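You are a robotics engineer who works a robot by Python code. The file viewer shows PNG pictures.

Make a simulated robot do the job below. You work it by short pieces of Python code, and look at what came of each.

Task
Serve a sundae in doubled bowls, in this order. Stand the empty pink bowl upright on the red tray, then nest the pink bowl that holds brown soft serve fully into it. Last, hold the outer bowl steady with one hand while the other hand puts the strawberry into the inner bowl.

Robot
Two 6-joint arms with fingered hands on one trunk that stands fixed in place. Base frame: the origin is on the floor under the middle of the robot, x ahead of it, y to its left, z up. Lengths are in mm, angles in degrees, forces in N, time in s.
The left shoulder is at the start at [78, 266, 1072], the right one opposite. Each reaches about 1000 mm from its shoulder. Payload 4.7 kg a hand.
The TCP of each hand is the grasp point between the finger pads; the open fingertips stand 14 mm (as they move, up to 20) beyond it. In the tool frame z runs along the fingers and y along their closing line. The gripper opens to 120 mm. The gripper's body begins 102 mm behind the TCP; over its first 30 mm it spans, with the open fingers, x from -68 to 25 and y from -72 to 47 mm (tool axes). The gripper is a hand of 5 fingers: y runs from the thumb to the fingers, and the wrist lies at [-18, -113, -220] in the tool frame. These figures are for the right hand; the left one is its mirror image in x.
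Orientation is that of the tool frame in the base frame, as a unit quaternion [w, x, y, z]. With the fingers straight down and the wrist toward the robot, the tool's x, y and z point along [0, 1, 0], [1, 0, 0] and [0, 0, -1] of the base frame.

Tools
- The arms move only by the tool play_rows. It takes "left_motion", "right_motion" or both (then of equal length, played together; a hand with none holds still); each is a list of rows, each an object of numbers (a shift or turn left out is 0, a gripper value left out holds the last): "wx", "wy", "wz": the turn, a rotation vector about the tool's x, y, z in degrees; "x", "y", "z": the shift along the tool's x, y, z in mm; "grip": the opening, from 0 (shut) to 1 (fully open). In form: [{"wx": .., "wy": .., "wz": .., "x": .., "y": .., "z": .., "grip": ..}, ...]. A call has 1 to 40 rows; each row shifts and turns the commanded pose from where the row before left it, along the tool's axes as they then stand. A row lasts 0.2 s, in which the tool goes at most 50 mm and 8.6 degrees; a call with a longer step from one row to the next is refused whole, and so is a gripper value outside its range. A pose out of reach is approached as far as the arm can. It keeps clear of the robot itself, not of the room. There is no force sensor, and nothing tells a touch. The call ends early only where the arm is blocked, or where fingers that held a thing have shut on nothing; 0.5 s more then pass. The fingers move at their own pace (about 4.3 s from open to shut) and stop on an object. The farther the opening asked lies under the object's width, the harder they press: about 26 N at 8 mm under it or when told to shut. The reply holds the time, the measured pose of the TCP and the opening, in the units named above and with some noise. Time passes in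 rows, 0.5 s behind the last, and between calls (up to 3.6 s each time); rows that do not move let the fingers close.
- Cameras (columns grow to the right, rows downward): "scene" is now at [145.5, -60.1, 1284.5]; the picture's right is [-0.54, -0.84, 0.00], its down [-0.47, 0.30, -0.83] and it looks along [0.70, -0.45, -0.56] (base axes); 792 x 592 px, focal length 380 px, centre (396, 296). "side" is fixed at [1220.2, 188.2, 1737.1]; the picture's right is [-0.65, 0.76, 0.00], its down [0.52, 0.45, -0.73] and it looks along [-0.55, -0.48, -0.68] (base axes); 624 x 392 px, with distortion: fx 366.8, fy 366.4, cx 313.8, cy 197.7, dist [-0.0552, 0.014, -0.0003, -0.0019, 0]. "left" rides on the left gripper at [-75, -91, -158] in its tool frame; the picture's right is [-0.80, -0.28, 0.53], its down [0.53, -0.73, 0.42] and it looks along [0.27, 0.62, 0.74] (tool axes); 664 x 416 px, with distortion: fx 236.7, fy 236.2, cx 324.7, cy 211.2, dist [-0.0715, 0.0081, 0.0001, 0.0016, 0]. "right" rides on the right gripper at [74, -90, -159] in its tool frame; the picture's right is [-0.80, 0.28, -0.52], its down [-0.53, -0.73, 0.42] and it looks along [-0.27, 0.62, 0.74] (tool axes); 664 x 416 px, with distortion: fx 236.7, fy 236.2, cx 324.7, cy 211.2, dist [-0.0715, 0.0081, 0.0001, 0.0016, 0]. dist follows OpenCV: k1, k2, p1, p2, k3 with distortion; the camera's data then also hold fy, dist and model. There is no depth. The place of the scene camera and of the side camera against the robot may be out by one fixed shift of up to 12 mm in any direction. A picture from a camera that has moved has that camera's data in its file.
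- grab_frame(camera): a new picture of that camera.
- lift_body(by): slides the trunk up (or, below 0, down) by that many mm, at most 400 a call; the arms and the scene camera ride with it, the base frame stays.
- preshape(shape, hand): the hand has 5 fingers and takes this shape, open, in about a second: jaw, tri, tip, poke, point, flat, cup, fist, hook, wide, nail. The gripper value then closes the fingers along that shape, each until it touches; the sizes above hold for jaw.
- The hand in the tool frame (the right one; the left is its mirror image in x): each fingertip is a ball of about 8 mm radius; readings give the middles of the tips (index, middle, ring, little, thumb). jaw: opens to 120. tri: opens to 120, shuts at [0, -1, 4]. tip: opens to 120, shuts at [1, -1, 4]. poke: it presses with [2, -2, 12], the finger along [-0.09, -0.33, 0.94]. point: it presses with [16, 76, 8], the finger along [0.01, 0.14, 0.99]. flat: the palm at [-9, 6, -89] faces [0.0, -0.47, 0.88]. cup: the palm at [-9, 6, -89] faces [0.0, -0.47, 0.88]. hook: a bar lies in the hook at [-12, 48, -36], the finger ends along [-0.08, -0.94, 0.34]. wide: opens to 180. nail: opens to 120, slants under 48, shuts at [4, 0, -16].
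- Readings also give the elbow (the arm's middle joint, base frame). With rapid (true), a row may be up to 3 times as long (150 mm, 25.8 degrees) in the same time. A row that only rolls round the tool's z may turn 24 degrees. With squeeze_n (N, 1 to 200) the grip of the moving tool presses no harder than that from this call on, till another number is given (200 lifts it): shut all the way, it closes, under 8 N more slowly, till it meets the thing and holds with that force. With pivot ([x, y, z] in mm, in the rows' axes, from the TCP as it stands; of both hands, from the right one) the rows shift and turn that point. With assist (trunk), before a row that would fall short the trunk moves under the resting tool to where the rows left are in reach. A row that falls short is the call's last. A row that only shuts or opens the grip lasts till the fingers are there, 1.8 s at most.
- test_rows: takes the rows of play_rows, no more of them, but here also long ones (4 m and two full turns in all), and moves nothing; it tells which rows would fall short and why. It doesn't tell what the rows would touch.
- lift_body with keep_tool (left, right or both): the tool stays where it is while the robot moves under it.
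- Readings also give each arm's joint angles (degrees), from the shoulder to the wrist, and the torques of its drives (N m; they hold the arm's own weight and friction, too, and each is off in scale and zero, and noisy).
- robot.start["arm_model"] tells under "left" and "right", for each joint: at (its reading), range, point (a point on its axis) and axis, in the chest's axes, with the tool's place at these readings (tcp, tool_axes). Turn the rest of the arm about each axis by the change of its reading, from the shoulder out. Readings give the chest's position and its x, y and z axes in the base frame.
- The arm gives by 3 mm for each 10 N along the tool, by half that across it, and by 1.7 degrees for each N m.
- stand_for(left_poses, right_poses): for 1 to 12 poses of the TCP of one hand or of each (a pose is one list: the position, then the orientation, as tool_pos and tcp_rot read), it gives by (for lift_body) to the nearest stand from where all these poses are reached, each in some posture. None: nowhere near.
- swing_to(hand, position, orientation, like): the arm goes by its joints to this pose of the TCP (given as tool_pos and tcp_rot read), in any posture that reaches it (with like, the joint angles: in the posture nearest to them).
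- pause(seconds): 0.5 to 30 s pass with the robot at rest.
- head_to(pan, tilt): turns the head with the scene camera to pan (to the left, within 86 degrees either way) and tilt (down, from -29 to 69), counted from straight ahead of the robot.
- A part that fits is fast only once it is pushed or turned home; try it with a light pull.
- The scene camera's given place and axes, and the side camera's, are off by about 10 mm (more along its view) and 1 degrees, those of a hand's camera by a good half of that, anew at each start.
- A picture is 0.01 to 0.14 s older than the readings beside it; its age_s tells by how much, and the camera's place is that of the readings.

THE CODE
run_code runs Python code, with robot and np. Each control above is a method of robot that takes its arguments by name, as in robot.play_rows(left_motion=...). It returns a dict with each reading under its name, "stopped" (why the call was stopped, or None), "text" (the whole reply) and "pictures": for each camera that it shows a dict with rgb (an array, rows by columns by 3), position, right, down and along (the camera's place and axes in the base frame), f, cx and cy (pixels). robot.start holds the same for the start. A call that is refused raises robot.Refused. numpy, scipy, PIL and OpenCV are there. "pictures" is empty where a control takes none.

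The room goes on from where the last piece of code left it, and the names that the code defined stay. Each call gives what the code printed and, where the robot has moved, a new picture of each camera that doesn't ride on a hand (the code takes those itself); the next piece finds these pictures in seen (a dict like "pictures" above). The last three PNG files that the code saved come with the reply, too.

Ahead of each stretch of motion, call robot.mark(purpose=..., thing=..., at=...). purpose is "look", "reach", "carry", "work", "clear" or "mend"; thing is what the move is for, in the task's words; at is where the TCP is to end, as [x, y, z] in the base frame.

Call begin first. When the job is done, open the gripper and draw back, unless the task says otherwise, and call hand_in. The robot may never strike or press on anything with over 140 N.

Request:
begin()

```text
The code runs in /workdir/runs/start0.
clock: 0.0
left_tool_pos: [441.1, 405.4, 1153.3]
left_tcp_rot: [0.0, 0.707, 0.707, 0.0]
left_width: 119.6
left_shape: jaw
left_fingertips: [[-7.5, 67.4, 3.6], [13.5, 67.4, 5.1], [33.2, 68.8, 0.8], [50.8, 66.9, -21.5], [-0.1, -68.8, 3.1]]
left_joint angles: [22.3, 135.6, 0.0, 123.8, 119.0, -54.2, 37.0]
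left_joint torques: [7.16, 15.58, -0.08, -7.31, -0.87, 0.82, 0.02]
left_elbow: [31.6, 568.3, 1374.8]
right_tool_pos: [310.2, -406.7, 1230.3]
right_tcp_rot: [0.0, 0.707, 0.707, 0.0]
right_width: 119.6
right_shape: jaw
right_fingertips: [[7.5, 67.8, 4.6], [-13.0, 67.9, 5.0], [-32.8, 69.1, -0.5], [-50.3, 66.4, -21.5], [-0.1, -68.7, 3.4]]
right_joint angles: [62.2, 117.8, 0.0, 124.7, 123.5, -95.6, 47.6]
right_joint torques: [2.65, 6.69, -0.07, -6.4, -0.93, 0.92, 0.04]
right_elbow: [36.9, -645.0, 1269.3]
trunk travel left (down, up): [-547.0, 393.0]
chest position: [2.1, -0.7, 1070.8]
chest axes: [[1.0, 0.0002, -0.0015], [-0.0002, 1.0, 0.0002], [0.0015, -0.0002, 1.0]]
head pan, tilt: [-32.6, 33.9]
at 0 s; pictures: scene, side
```

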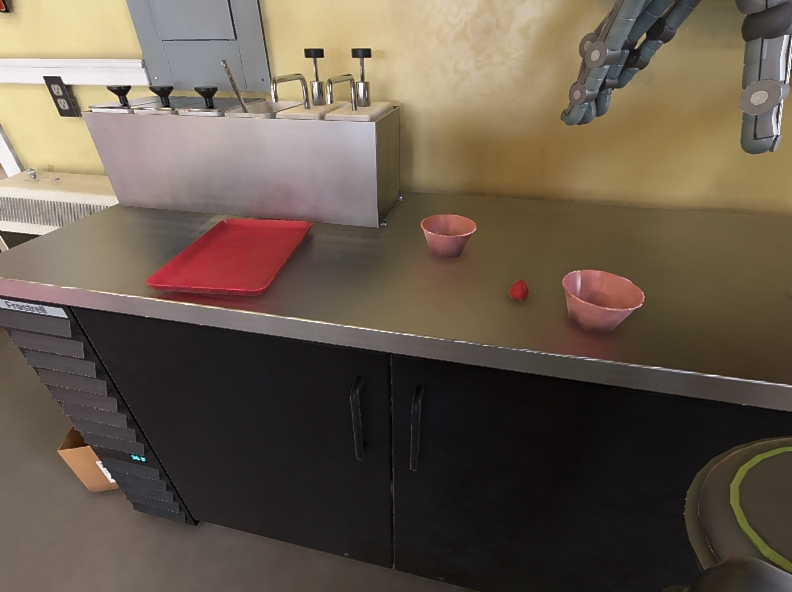

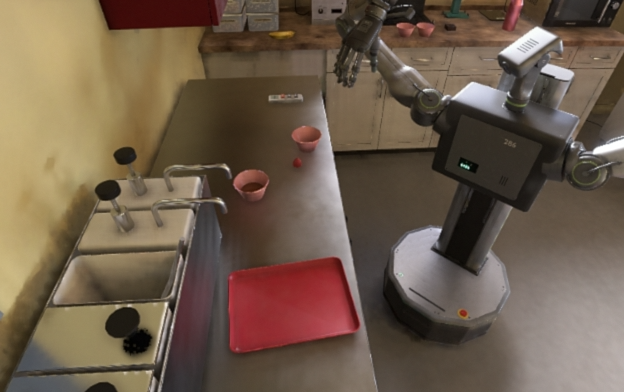

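```python
import numpy as np, cv2, json
from PIL import Image
S=robot.start
print(S.keys())
for k,p in S['pictures'].items():
    print(k,{a:(b if a!='rgb' else b.shape) for a,b in p.items()})
print(json.dumps(S['arm_model']))
def crop(p,box,s,name):
    im=Image.fromarray(np.asarray(p['rgb']).astype(np.uint8)).crop(box)
    im=im.resize((im.width*s,im.height*s),Image.BICUBIC); im.save(name)
crop(S['pictures']['scene'],(400,190,680,350),5,'a.png')
crop(S['pictures']['side'],(210,100,350,220),8,'b.png')
print([m for m in dir(robot) if not m.startswith('_')])
```

```text
dict_keys(['stopped', 'text', 'clock', 'left_tool_pos', 'left_tcp_rot', 'left_width', 'left_shape', 'left_fingertips', 'left_joint angles', 'left_joint torques', 'left_elbow', 'right_tool_pos', 'right_tcp_rot', 'right_width', 'right_shape', 'right_fingertips', 'right_joint angles', 'right_joint torques', 'right_elbow', 'trunk travel left (down, up)', 'chest position', 'chest axes', 'head pan, tilt', 'pictures', 'arm_model'])
scene {'position': array([ 145.5,  -60.1, 1284.5]), 'right': array([-5.390e-01, -8.423e-01,  6.000e-04]), 'down': array([-0.4712,  0.3009, -0.8291]), 'along': array([ 0.6982, -0.4472, -0.5591]), 'f': 380.1, 'cx': 396.0, 'cy': 296.0, 'age_s': 0.044, 'rgb': (592, 792, 3)}
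right {'position': array([ 221.7, -333.2, 1388.4]), 'right': array([ 0.2799, -0.8035,  0.5254]), 'down': array([-0.7318, -0.5328, -0.4249]), 'along': array([ 0.6214, -0.2656, -0.7371]), 'f': 236.7, 'cx': 324.7, 'cy': 211.2, 'fy': 236.2, 'dist': array([-0.0715,  0.0081,  0.0001,  0.0016,  0.    ]), 'model': 'radial', 'age_s': 0.046, 'rgb': (416, 664, 3)}
left {'position': array([ 352.6,  331.5, 1310.3]), 'right': array([-0.28  , -0.8033, -0.5256]), 'down': array([-0.7324,  0.5327, -0.424 ]), 'along': array([ 0.6207,  0.2662, -0.7375]), 'f': 236.7, 'cx': 324.7, 'cy': 211.2, 'fy': 236.2, 'dist': array([-0.0715,  0.0081,  0.0001,  0.0016,  0.    ]), 'model': 'radial', 'age_s': 0.048, 'rgb': (416, 664, 3)}
side {'position': array([1220.2,  188.2, 1737.1]), 'right': array([-0.6527,  0.7576,  0.    ]), 'down': array([ 0.5173,  0.4456, -0.7307]), 'along': array([-0.5536, -0.4769, -0.6827]), 'f': 366.8, 'cx': 313.8, 'cy': 197.7, 'fy': 366.4, 'dist': array([-0.0552,  0.014 , -0.0003, -0.0019,  0.    ]), 'model': 'radial', 'age_s': 0.049, 'rgb': (392, 624, 3)}
{"left": {"at": [22.33, 135.61, 0.0, 123.77, 119.0, -54.23, 36.95], "range": [[-66.0, 170.0], [-23.0, 147.0], [0.0, 0.0], [2.0, 144.0], [-164.0, 164.0], [-115.0, 115.0], [-172.0, 172.0]], "point": [[68.4, 191.5, 0.4], [76.9, 266.6, 2.0], [53.6, 357.5, 89.1], [29.2, 566.2, 304.1], [131.7, 532.4, 321.2], [324.5, 424.2, 304.5], [357.6, 424.2, 260.7]], "axis": [[0.0004, -0.9554, -0.2953], [0.9245, -0.1122, 0.3644], [0.0, 0.0, 0.0], [0.3351, 0.6949, -0.6362], [-0.8696, 0.488, 0.075], [-0.4796, -0.7988, -0.3631], [-0.6035, -0.0001, 0.7974]], "slides": [false, false, false, false, false, false, false], "tcp": [438.3, 406.4, 84.5], "tool_axes": [[0.0004, 1.0, 0.0004], [1.0, -0.0004, 0.0021], [0.0021, 0.0004, -1.0]]}, "right": {"at":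 [62.17, 117.8, 0.0, 124.73, 123.47, -95.59, 47.61], "range": [[-66.0, 170.0], [-23.0, 147.0], [0.0, 0.0], [2.0, 144.0], [-164.0, 164.0], [-115.0, 115.0], [-172.0, 172.0]], "point": [[68.4, -191.0, 0.5], [88.1, -263.1, 11.9], [67.2, -380.1, 59.6], [33.5, -644.7, 198.3], [87.3, -587.4, 274.2], [192.8, -424.4, 381.2], [226.0, -424.4, 337.4]], "axis": [[-0.0004, -0.9553, 0.2957], [-0.4656, -0.2615, -0.8455], [0.0, 0.0, 0.0], [-0.8698, 0.3116, 0.3827], [0.4758, 0.7353, 0.4826], [0.589, -0.6739, 0.4461], [0.6038, 0.0001, -0.7971]], "slides": [false, false, false, false, false, false, false], "tcp": [306.8, -406.5, 161.2], "tool_axes": [[-0.0004, 1.0, -0.0002], [1.0, 0.0004, 0.0025], [0.0025, -0.0002, -1.0]]}}
['Refused', 'start']
at 0 s; pictures: a.png, b.png
```

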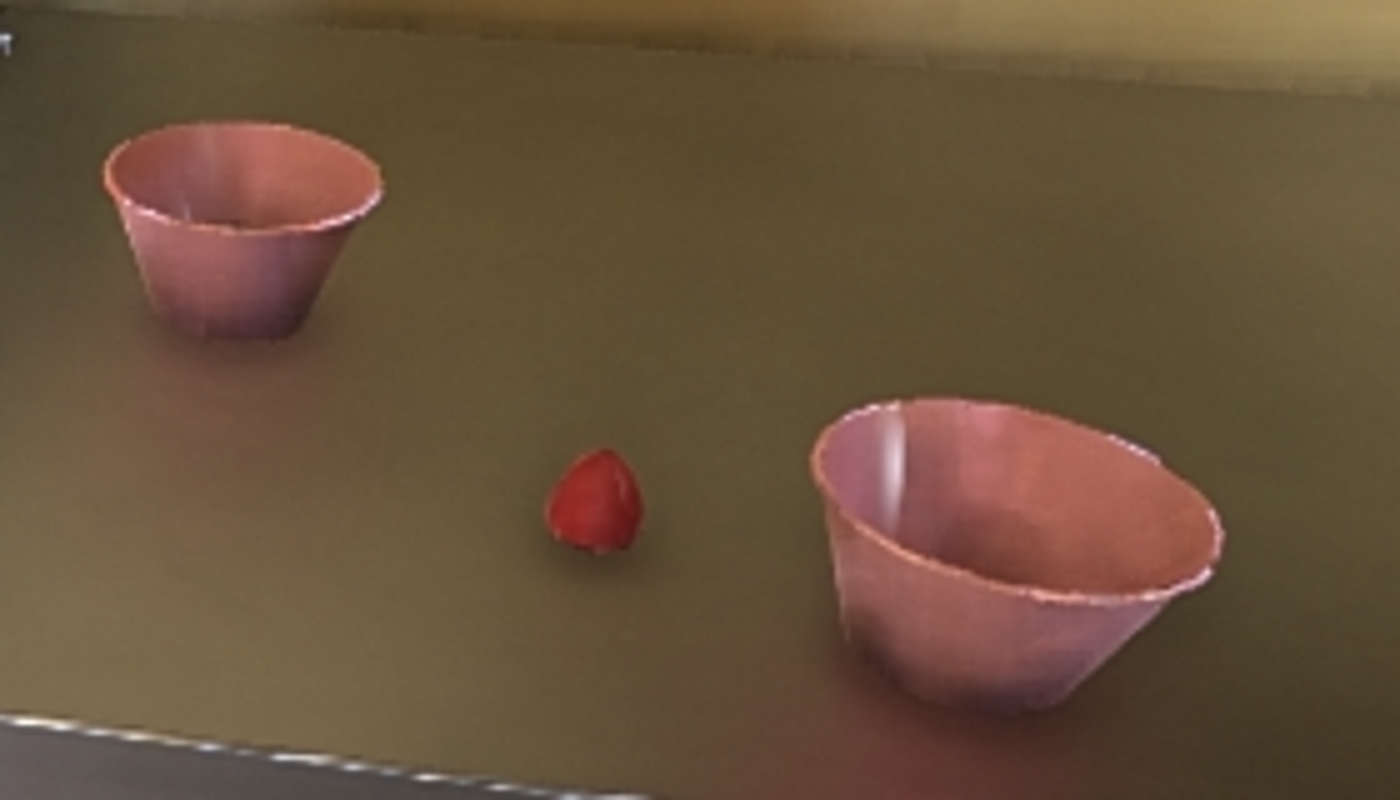

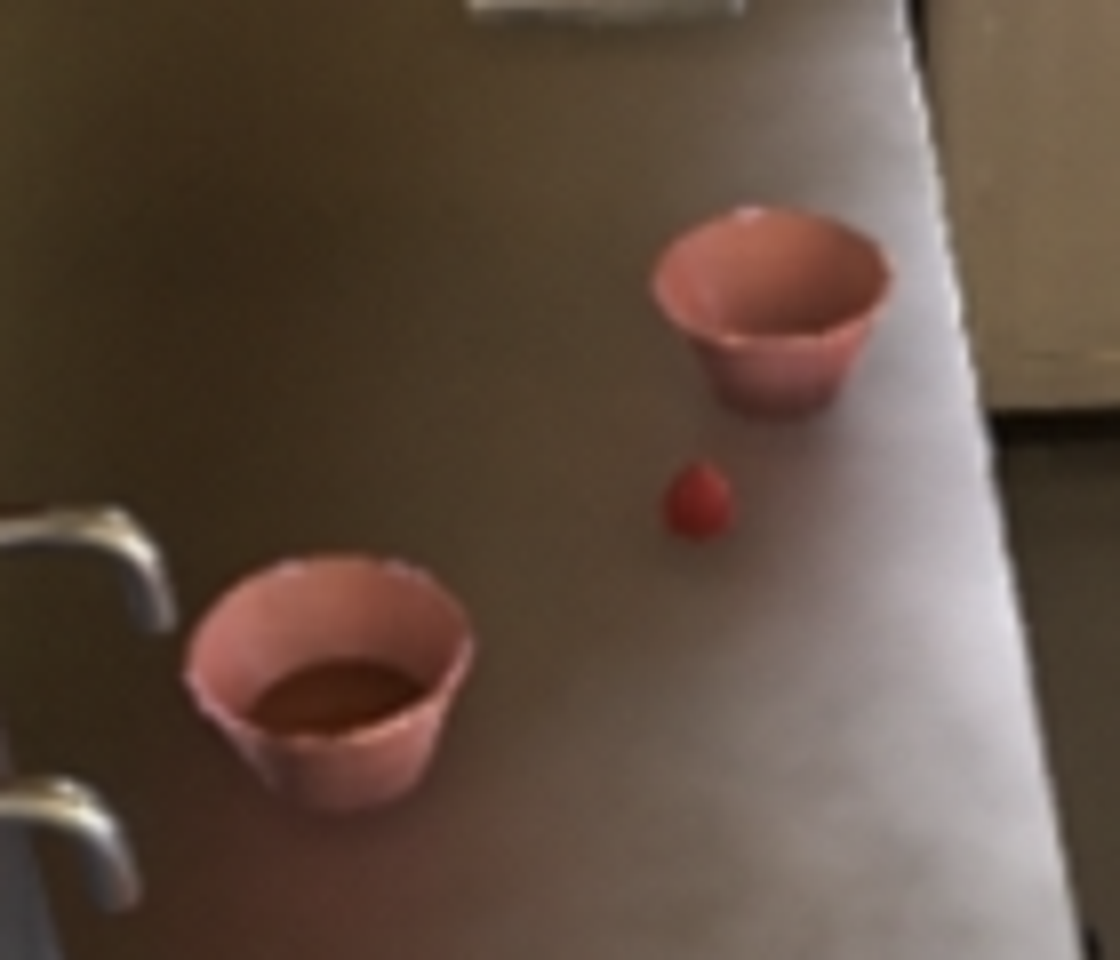

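```python
P0=S['pictures']
crop(P0['right'],(0,0,664,416),2,'a.png')
crop(P0['left'],(0,0,664,416),2,'b.png')
crop(P0['side'],(0,0,624,392),2,'c.png')
def K(p): return np.array([[p['f'],0,p['cx']],[0,p.get('fy',p['f']),p['cy']],[0,0,1.]])
def Rc(p): return np.array([p['right'],p['down'],p['along']],float)
def ray(p,uv):
    d=np.asarray(p.get('dist',np.zeros(5)),float)
    n=cv2.undistortPoints(np.array([[uv]],float),K(p),d)[0,0]
    v=Rc(p).T@np.array([n[0],n[1],1]); return v/np.linalg.norm(v)
def proj(p,X):
    X=np.atleast_2d(np.asarray(X,float))
    c=(X-np.asarray(p['position']))@Rc(p).T
    d=np.asarray(p.get('dist',np.zeros(5)),float)
    return cv2.projectPoints(c.reshape(-1,1,3),np.zeros(3),np.zeros(3),K(p),d)[0][:,0]
def tri(*obs):
    A=np.zeros((3,3));b=np.zeros(3)
    for p,uv in obs:
        v=ray(p,uv);M=np.eye(3)-np.outer(v,v);A+=M;b+=M@np.asarray(p['position'])
    X=np.linalg.solve(A,b)
    return X.round(1),[round(float(np.linalg.norm(np.cross(X-p['position'],ray(p,uv)))),1) for p,uv in obs]
def onz(p,uv,z):
    v=ray(p,uv);o=np.asarray(p['position']);return o+v*(z-o[2])/v[2]
sc,sd=P0['scene'],P0['side']
print('straw',tri((sc,(519,291)),(sd,(297.3,162.8))))
print('full rim',tri((sc,(448.5,225)),(sd,(251,181))))
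print('empty rim',tri((sc,(603,290)),(sd,(306.5,134.3))))
print('tray',tri((sc,(147,284)),(sd,(359,331))),tri((sc,(265,293)),(sd,(339,257))),tri((sc,(313,222)),(sd,(229,273))),tri((sc,(224,218)),(sd,(230,352))))
```

```text
straw (array([ 480.6, -522.6,  941.4]), [5.7, 5.7])
full rim (array([ 683.3, -532.7,  982.7]), [5.5, 5.5])
empty rim (array([ 374.6, -572.9,  984.7]), [6.5, 6.5])
tray (array([844.7,   2.8, 934.6]), [0.6, 0.6]) (array([ 706. , -162.2,  936.2]), [1.7, 1.7]) (array([ 938.3, -344.3,  939. ]), [3.6, 3.6]) (array([1073.7, -178.1,  938.5]), [4.2, 4.2])
at 0 s; pictures: a.png, b.png, c.png
```

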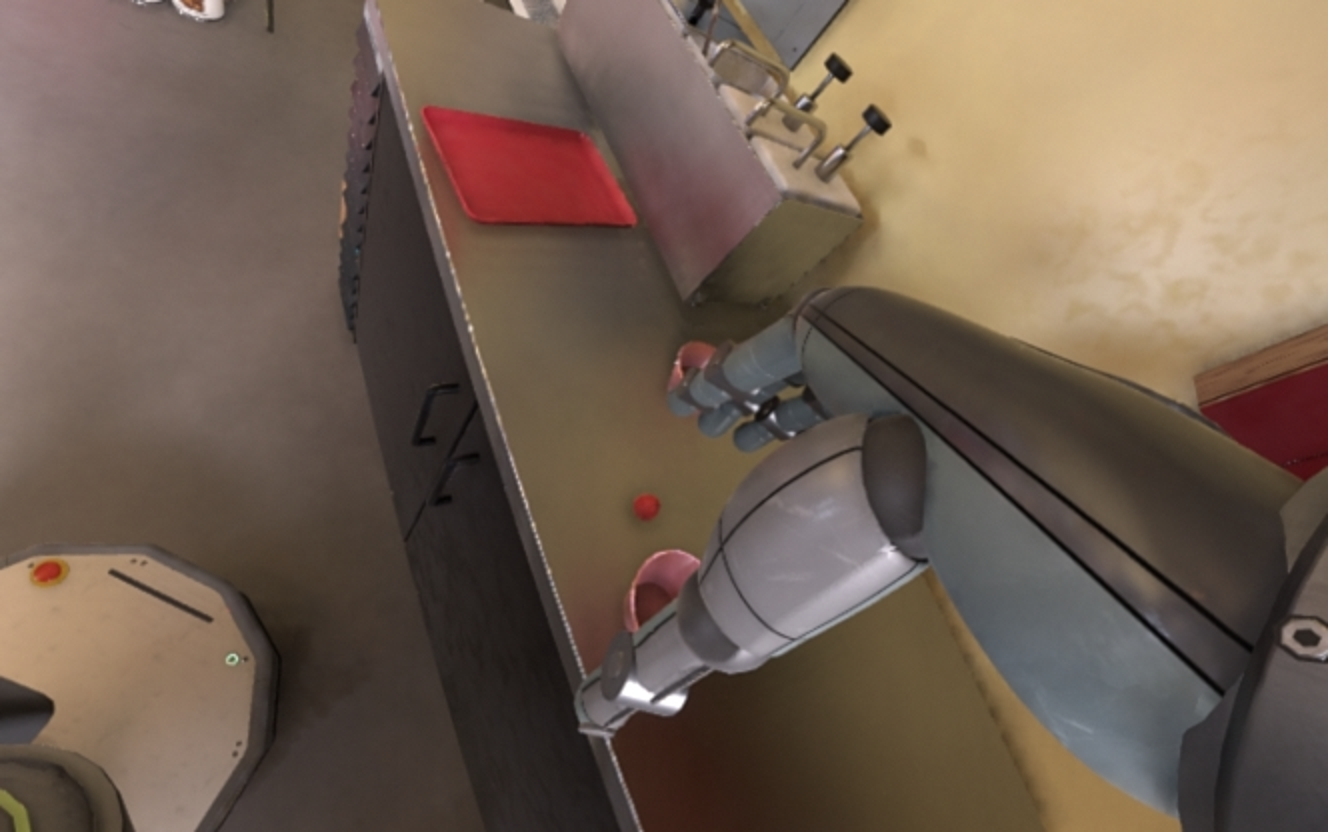

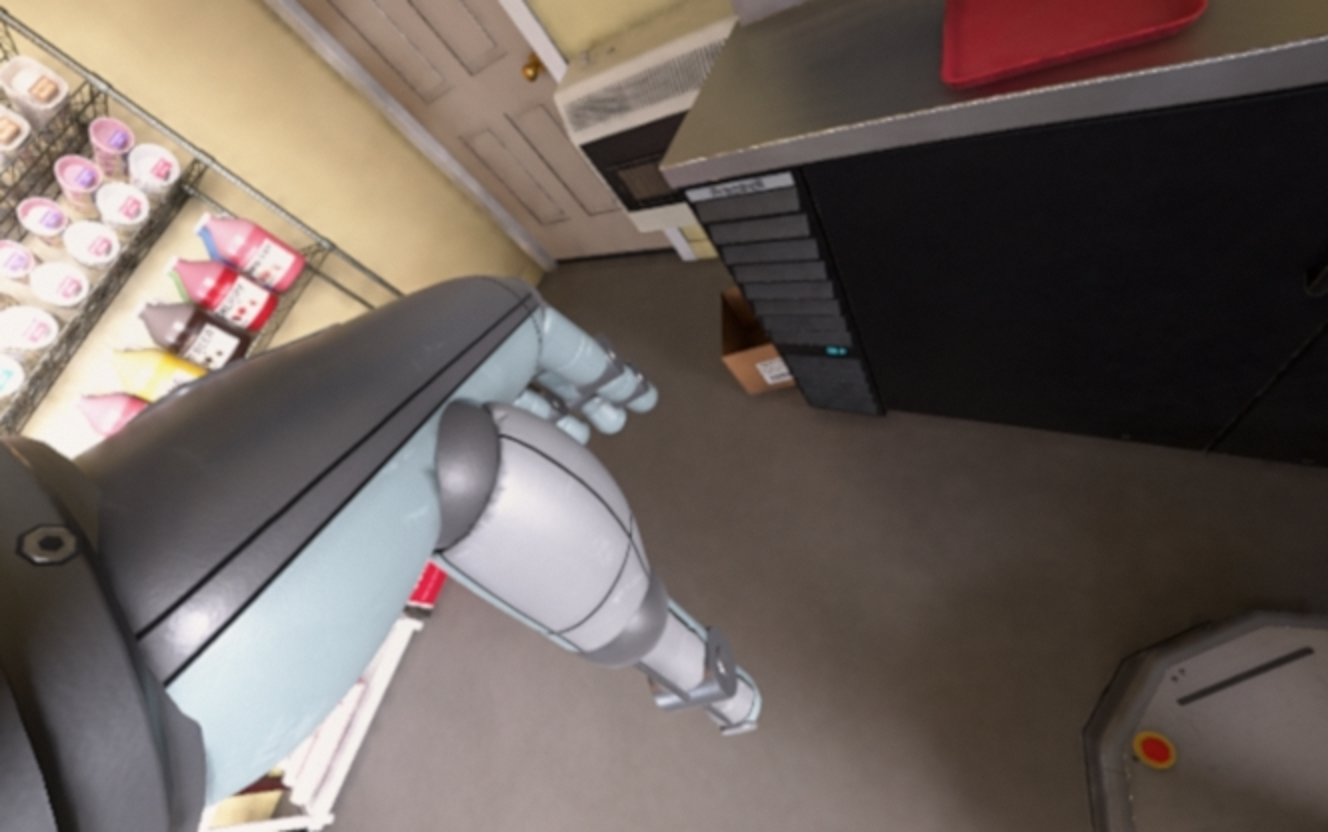

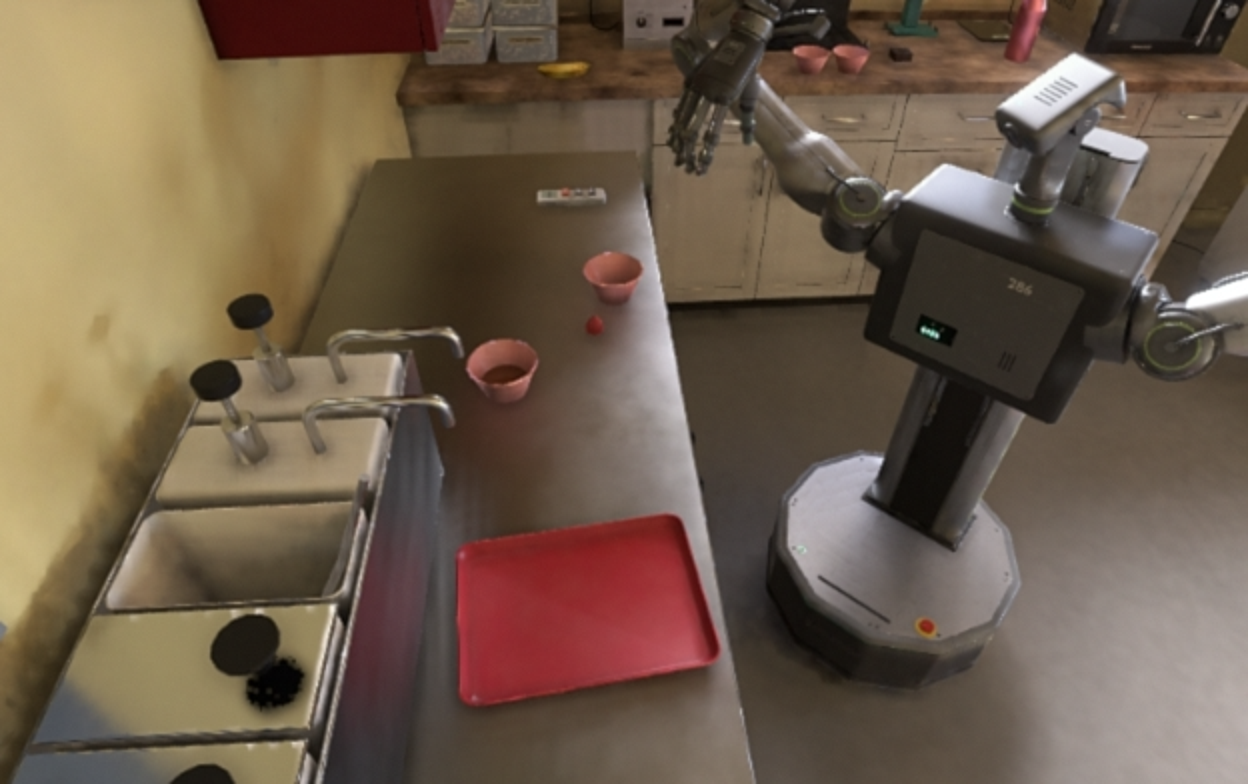

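```python
def grid(p,box,s,name,step=20,pts=None):
    im=np.array(Image.fromarray(np.asarray(p['rgb']).astype(np.uint8)).crop(box).resize(((box[2]-box[0])*s,(box[3]-box[1])*s),Image.BICUBIC))
    im=np.ascontiguousarray(im)
    if step:
        for x in range((box[0]//step+1)*step,box[2],step):
            X=int((x-box[0]+.5)*s);cv2.line(im,(X,0),(X,8),(0,255,255),1);cv2.putText(im,str(x),(X-12,22),0,.4,(0,255,255),1)
        for y in range((box[1]//step+1)*step,box[3],step):
            Y=int((y-box[1]+.5)*s);cv2.line(im,(0,Y),(8,Y),(0,255,255),1);cv2.putText(im,str(y),(10,Y+4),0,.4,(0,255,255),1)
    if pts is not None:
        for u,v in pts:
            cv2.circle(im,(int((u-box[0]+.5)*s),int((v-box[1]+.5)*s)),1,(0,255,0),-1)
    Image.fromarray(im).save(name)
grid(sc,(60,30,440,330),4,'a.png')
grid(P0['right'],(170,0,460,340),4,'b.png')
grid(sd,(80,60,400,392),4,'c.png')
```

```text
at 0 s; pictures: a.png, b.png, c.png
```

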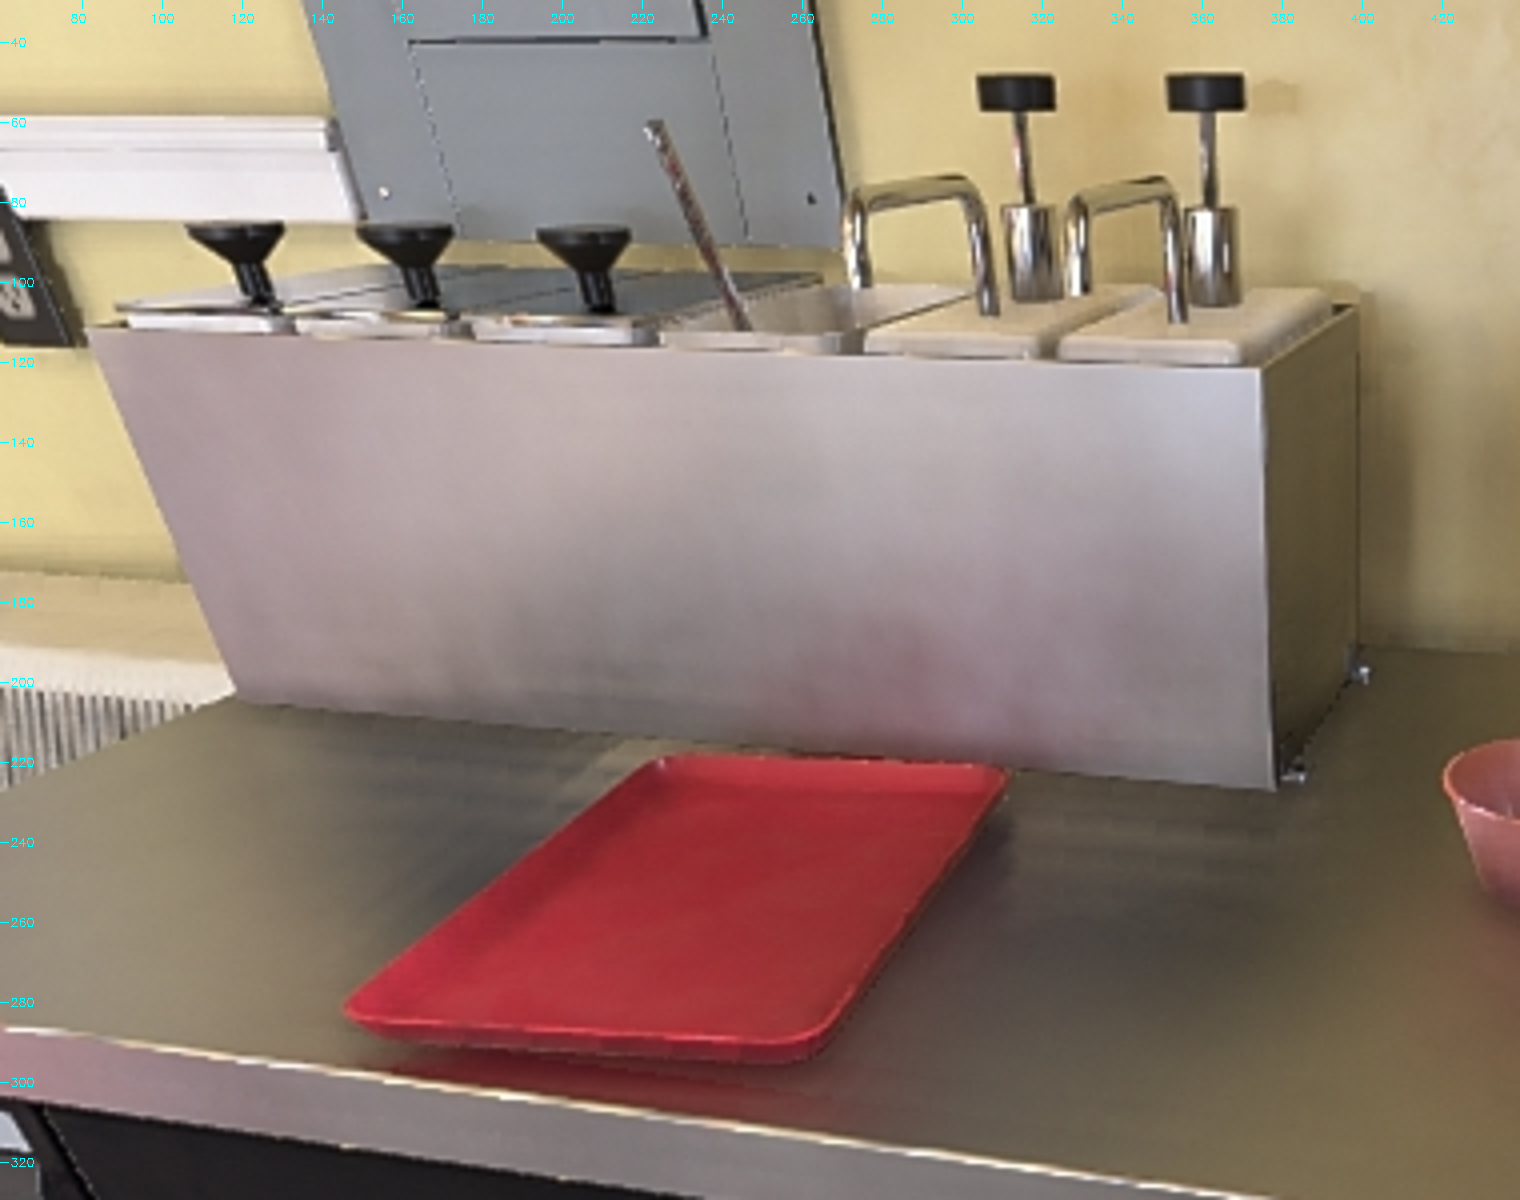

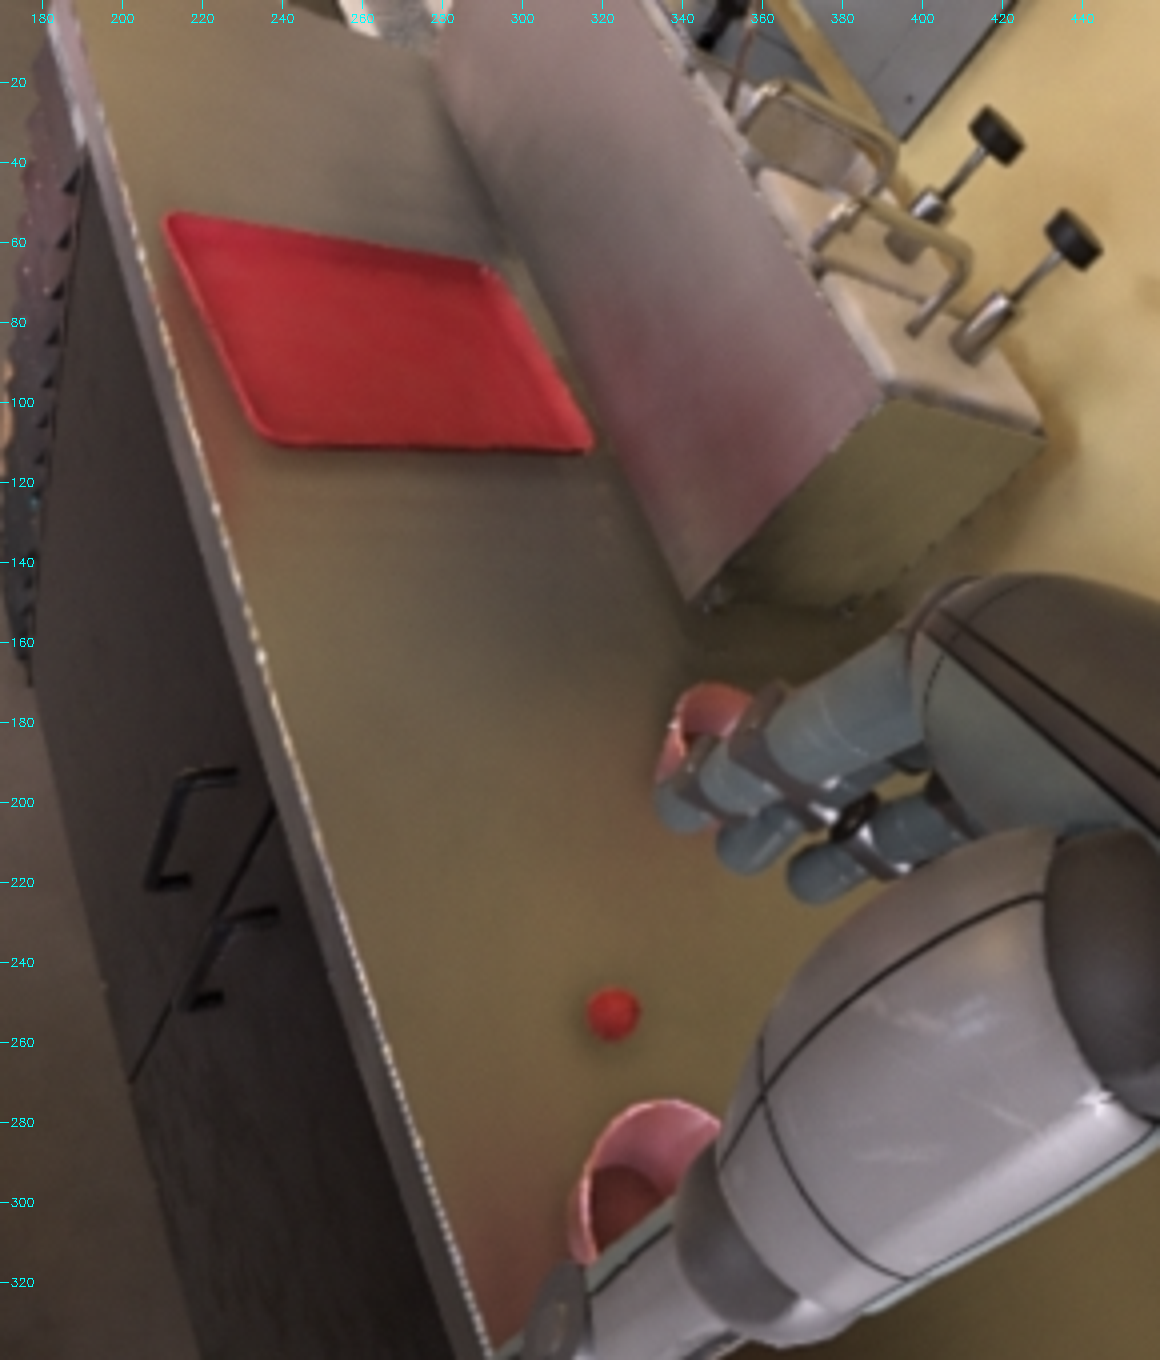

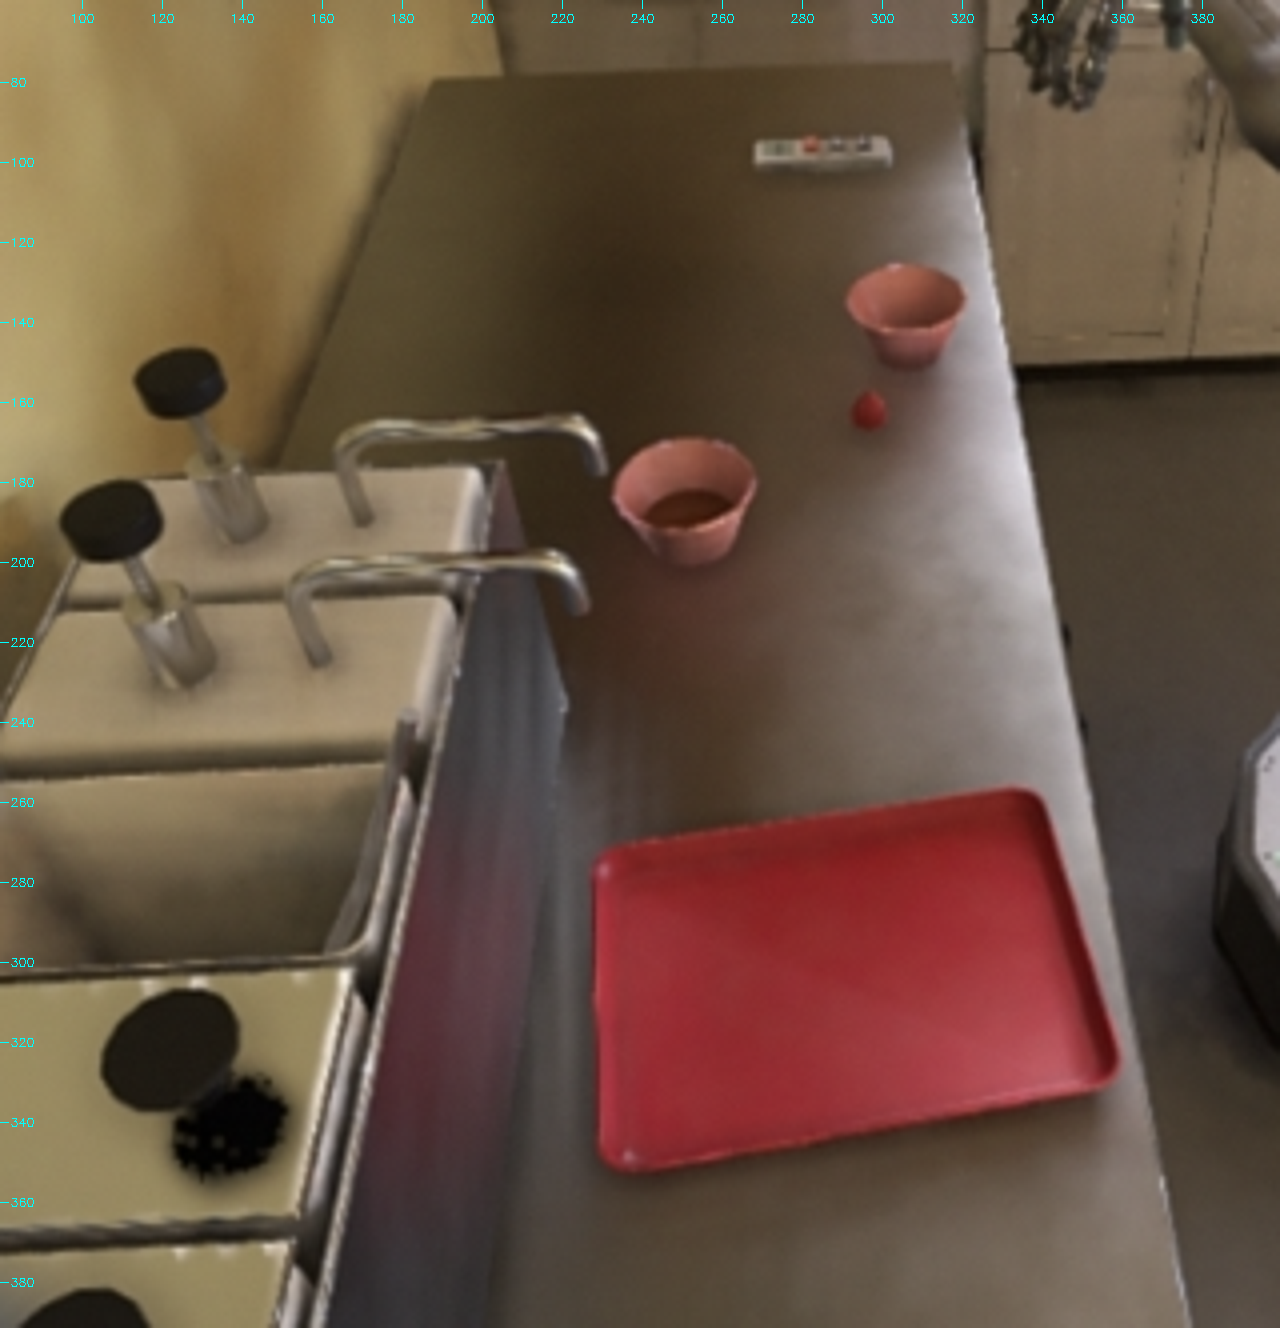

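```python
from scipy.spatial.transform import Rotation as Rot
def q2R(q): return Rot.from_quat([q[1],q[2],q[3],q[0]]).as_matrix()
def R2q(R):
    q=Rot.from_matrix(R).as_quat(); return [float(q[3]),float(q[0]),float(q[1]),float(q[2])]
def pose(r,h): return np.array(r[h+'_tool_pos'],float),q2R(r[h+'_tcp_rot'])
def tips(r,h):
    p,R=pose(r,h); return p+np.array(r[h+'_fingertips'])@R.T
T=tips(S,'right');print(T)
print(proj(sc,T),proj(sd,T),proj(P0['right'],T),proj(P0['left'],tips(S,'left')))
grid(sc,(540,0,792,170),6,'a.png',pts=proj(sc,T))
grid(sd,(320,20,400,100),12,'b.png',pts=proj(sd,T))
grid(P0['right'],(270,160,420,390),6,'c.png',pts=proj(P0['right'],T))
```

```text
[[ 378.  -399.2 1225.7]
 [ 378.1 -419.7 1225.3]
 [ 379.3 -439.5 1230.8]
 [ 376.6 -457.  1251.8]
 [ 241.5 -406.8 1226.9]]
[[571.6341222  117.55285895]
 [585.33269042 116.0143733 ]
 [598.67314484 107.68843166]
 [619.21542678  81.84871622]
 [755.12933716 143.82422416]] [[348.59665686  89.99619912]
 [343.13523221  88.06818318]
 [337.81091652  84.56853168]
 [334.09387119  76.10455565]
 [371.9892501   74.25091836]] [[336.09869734 201.04771863]
 [351.85319995 212.11838915]
 [370.25368557 219.24386276]
 [397.49046949 222.07912974]
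 [294.08280456 353.28817004]] [[311.92301678 200.33801277]
 [296.42928985 212.29039617]
 [278.86521389 219.69659424]
 [250.63843871 221.4725188 ]
 [354.57840806 353.43287611]]
at 0 s; pictures: a.png, b.png, c.png
```

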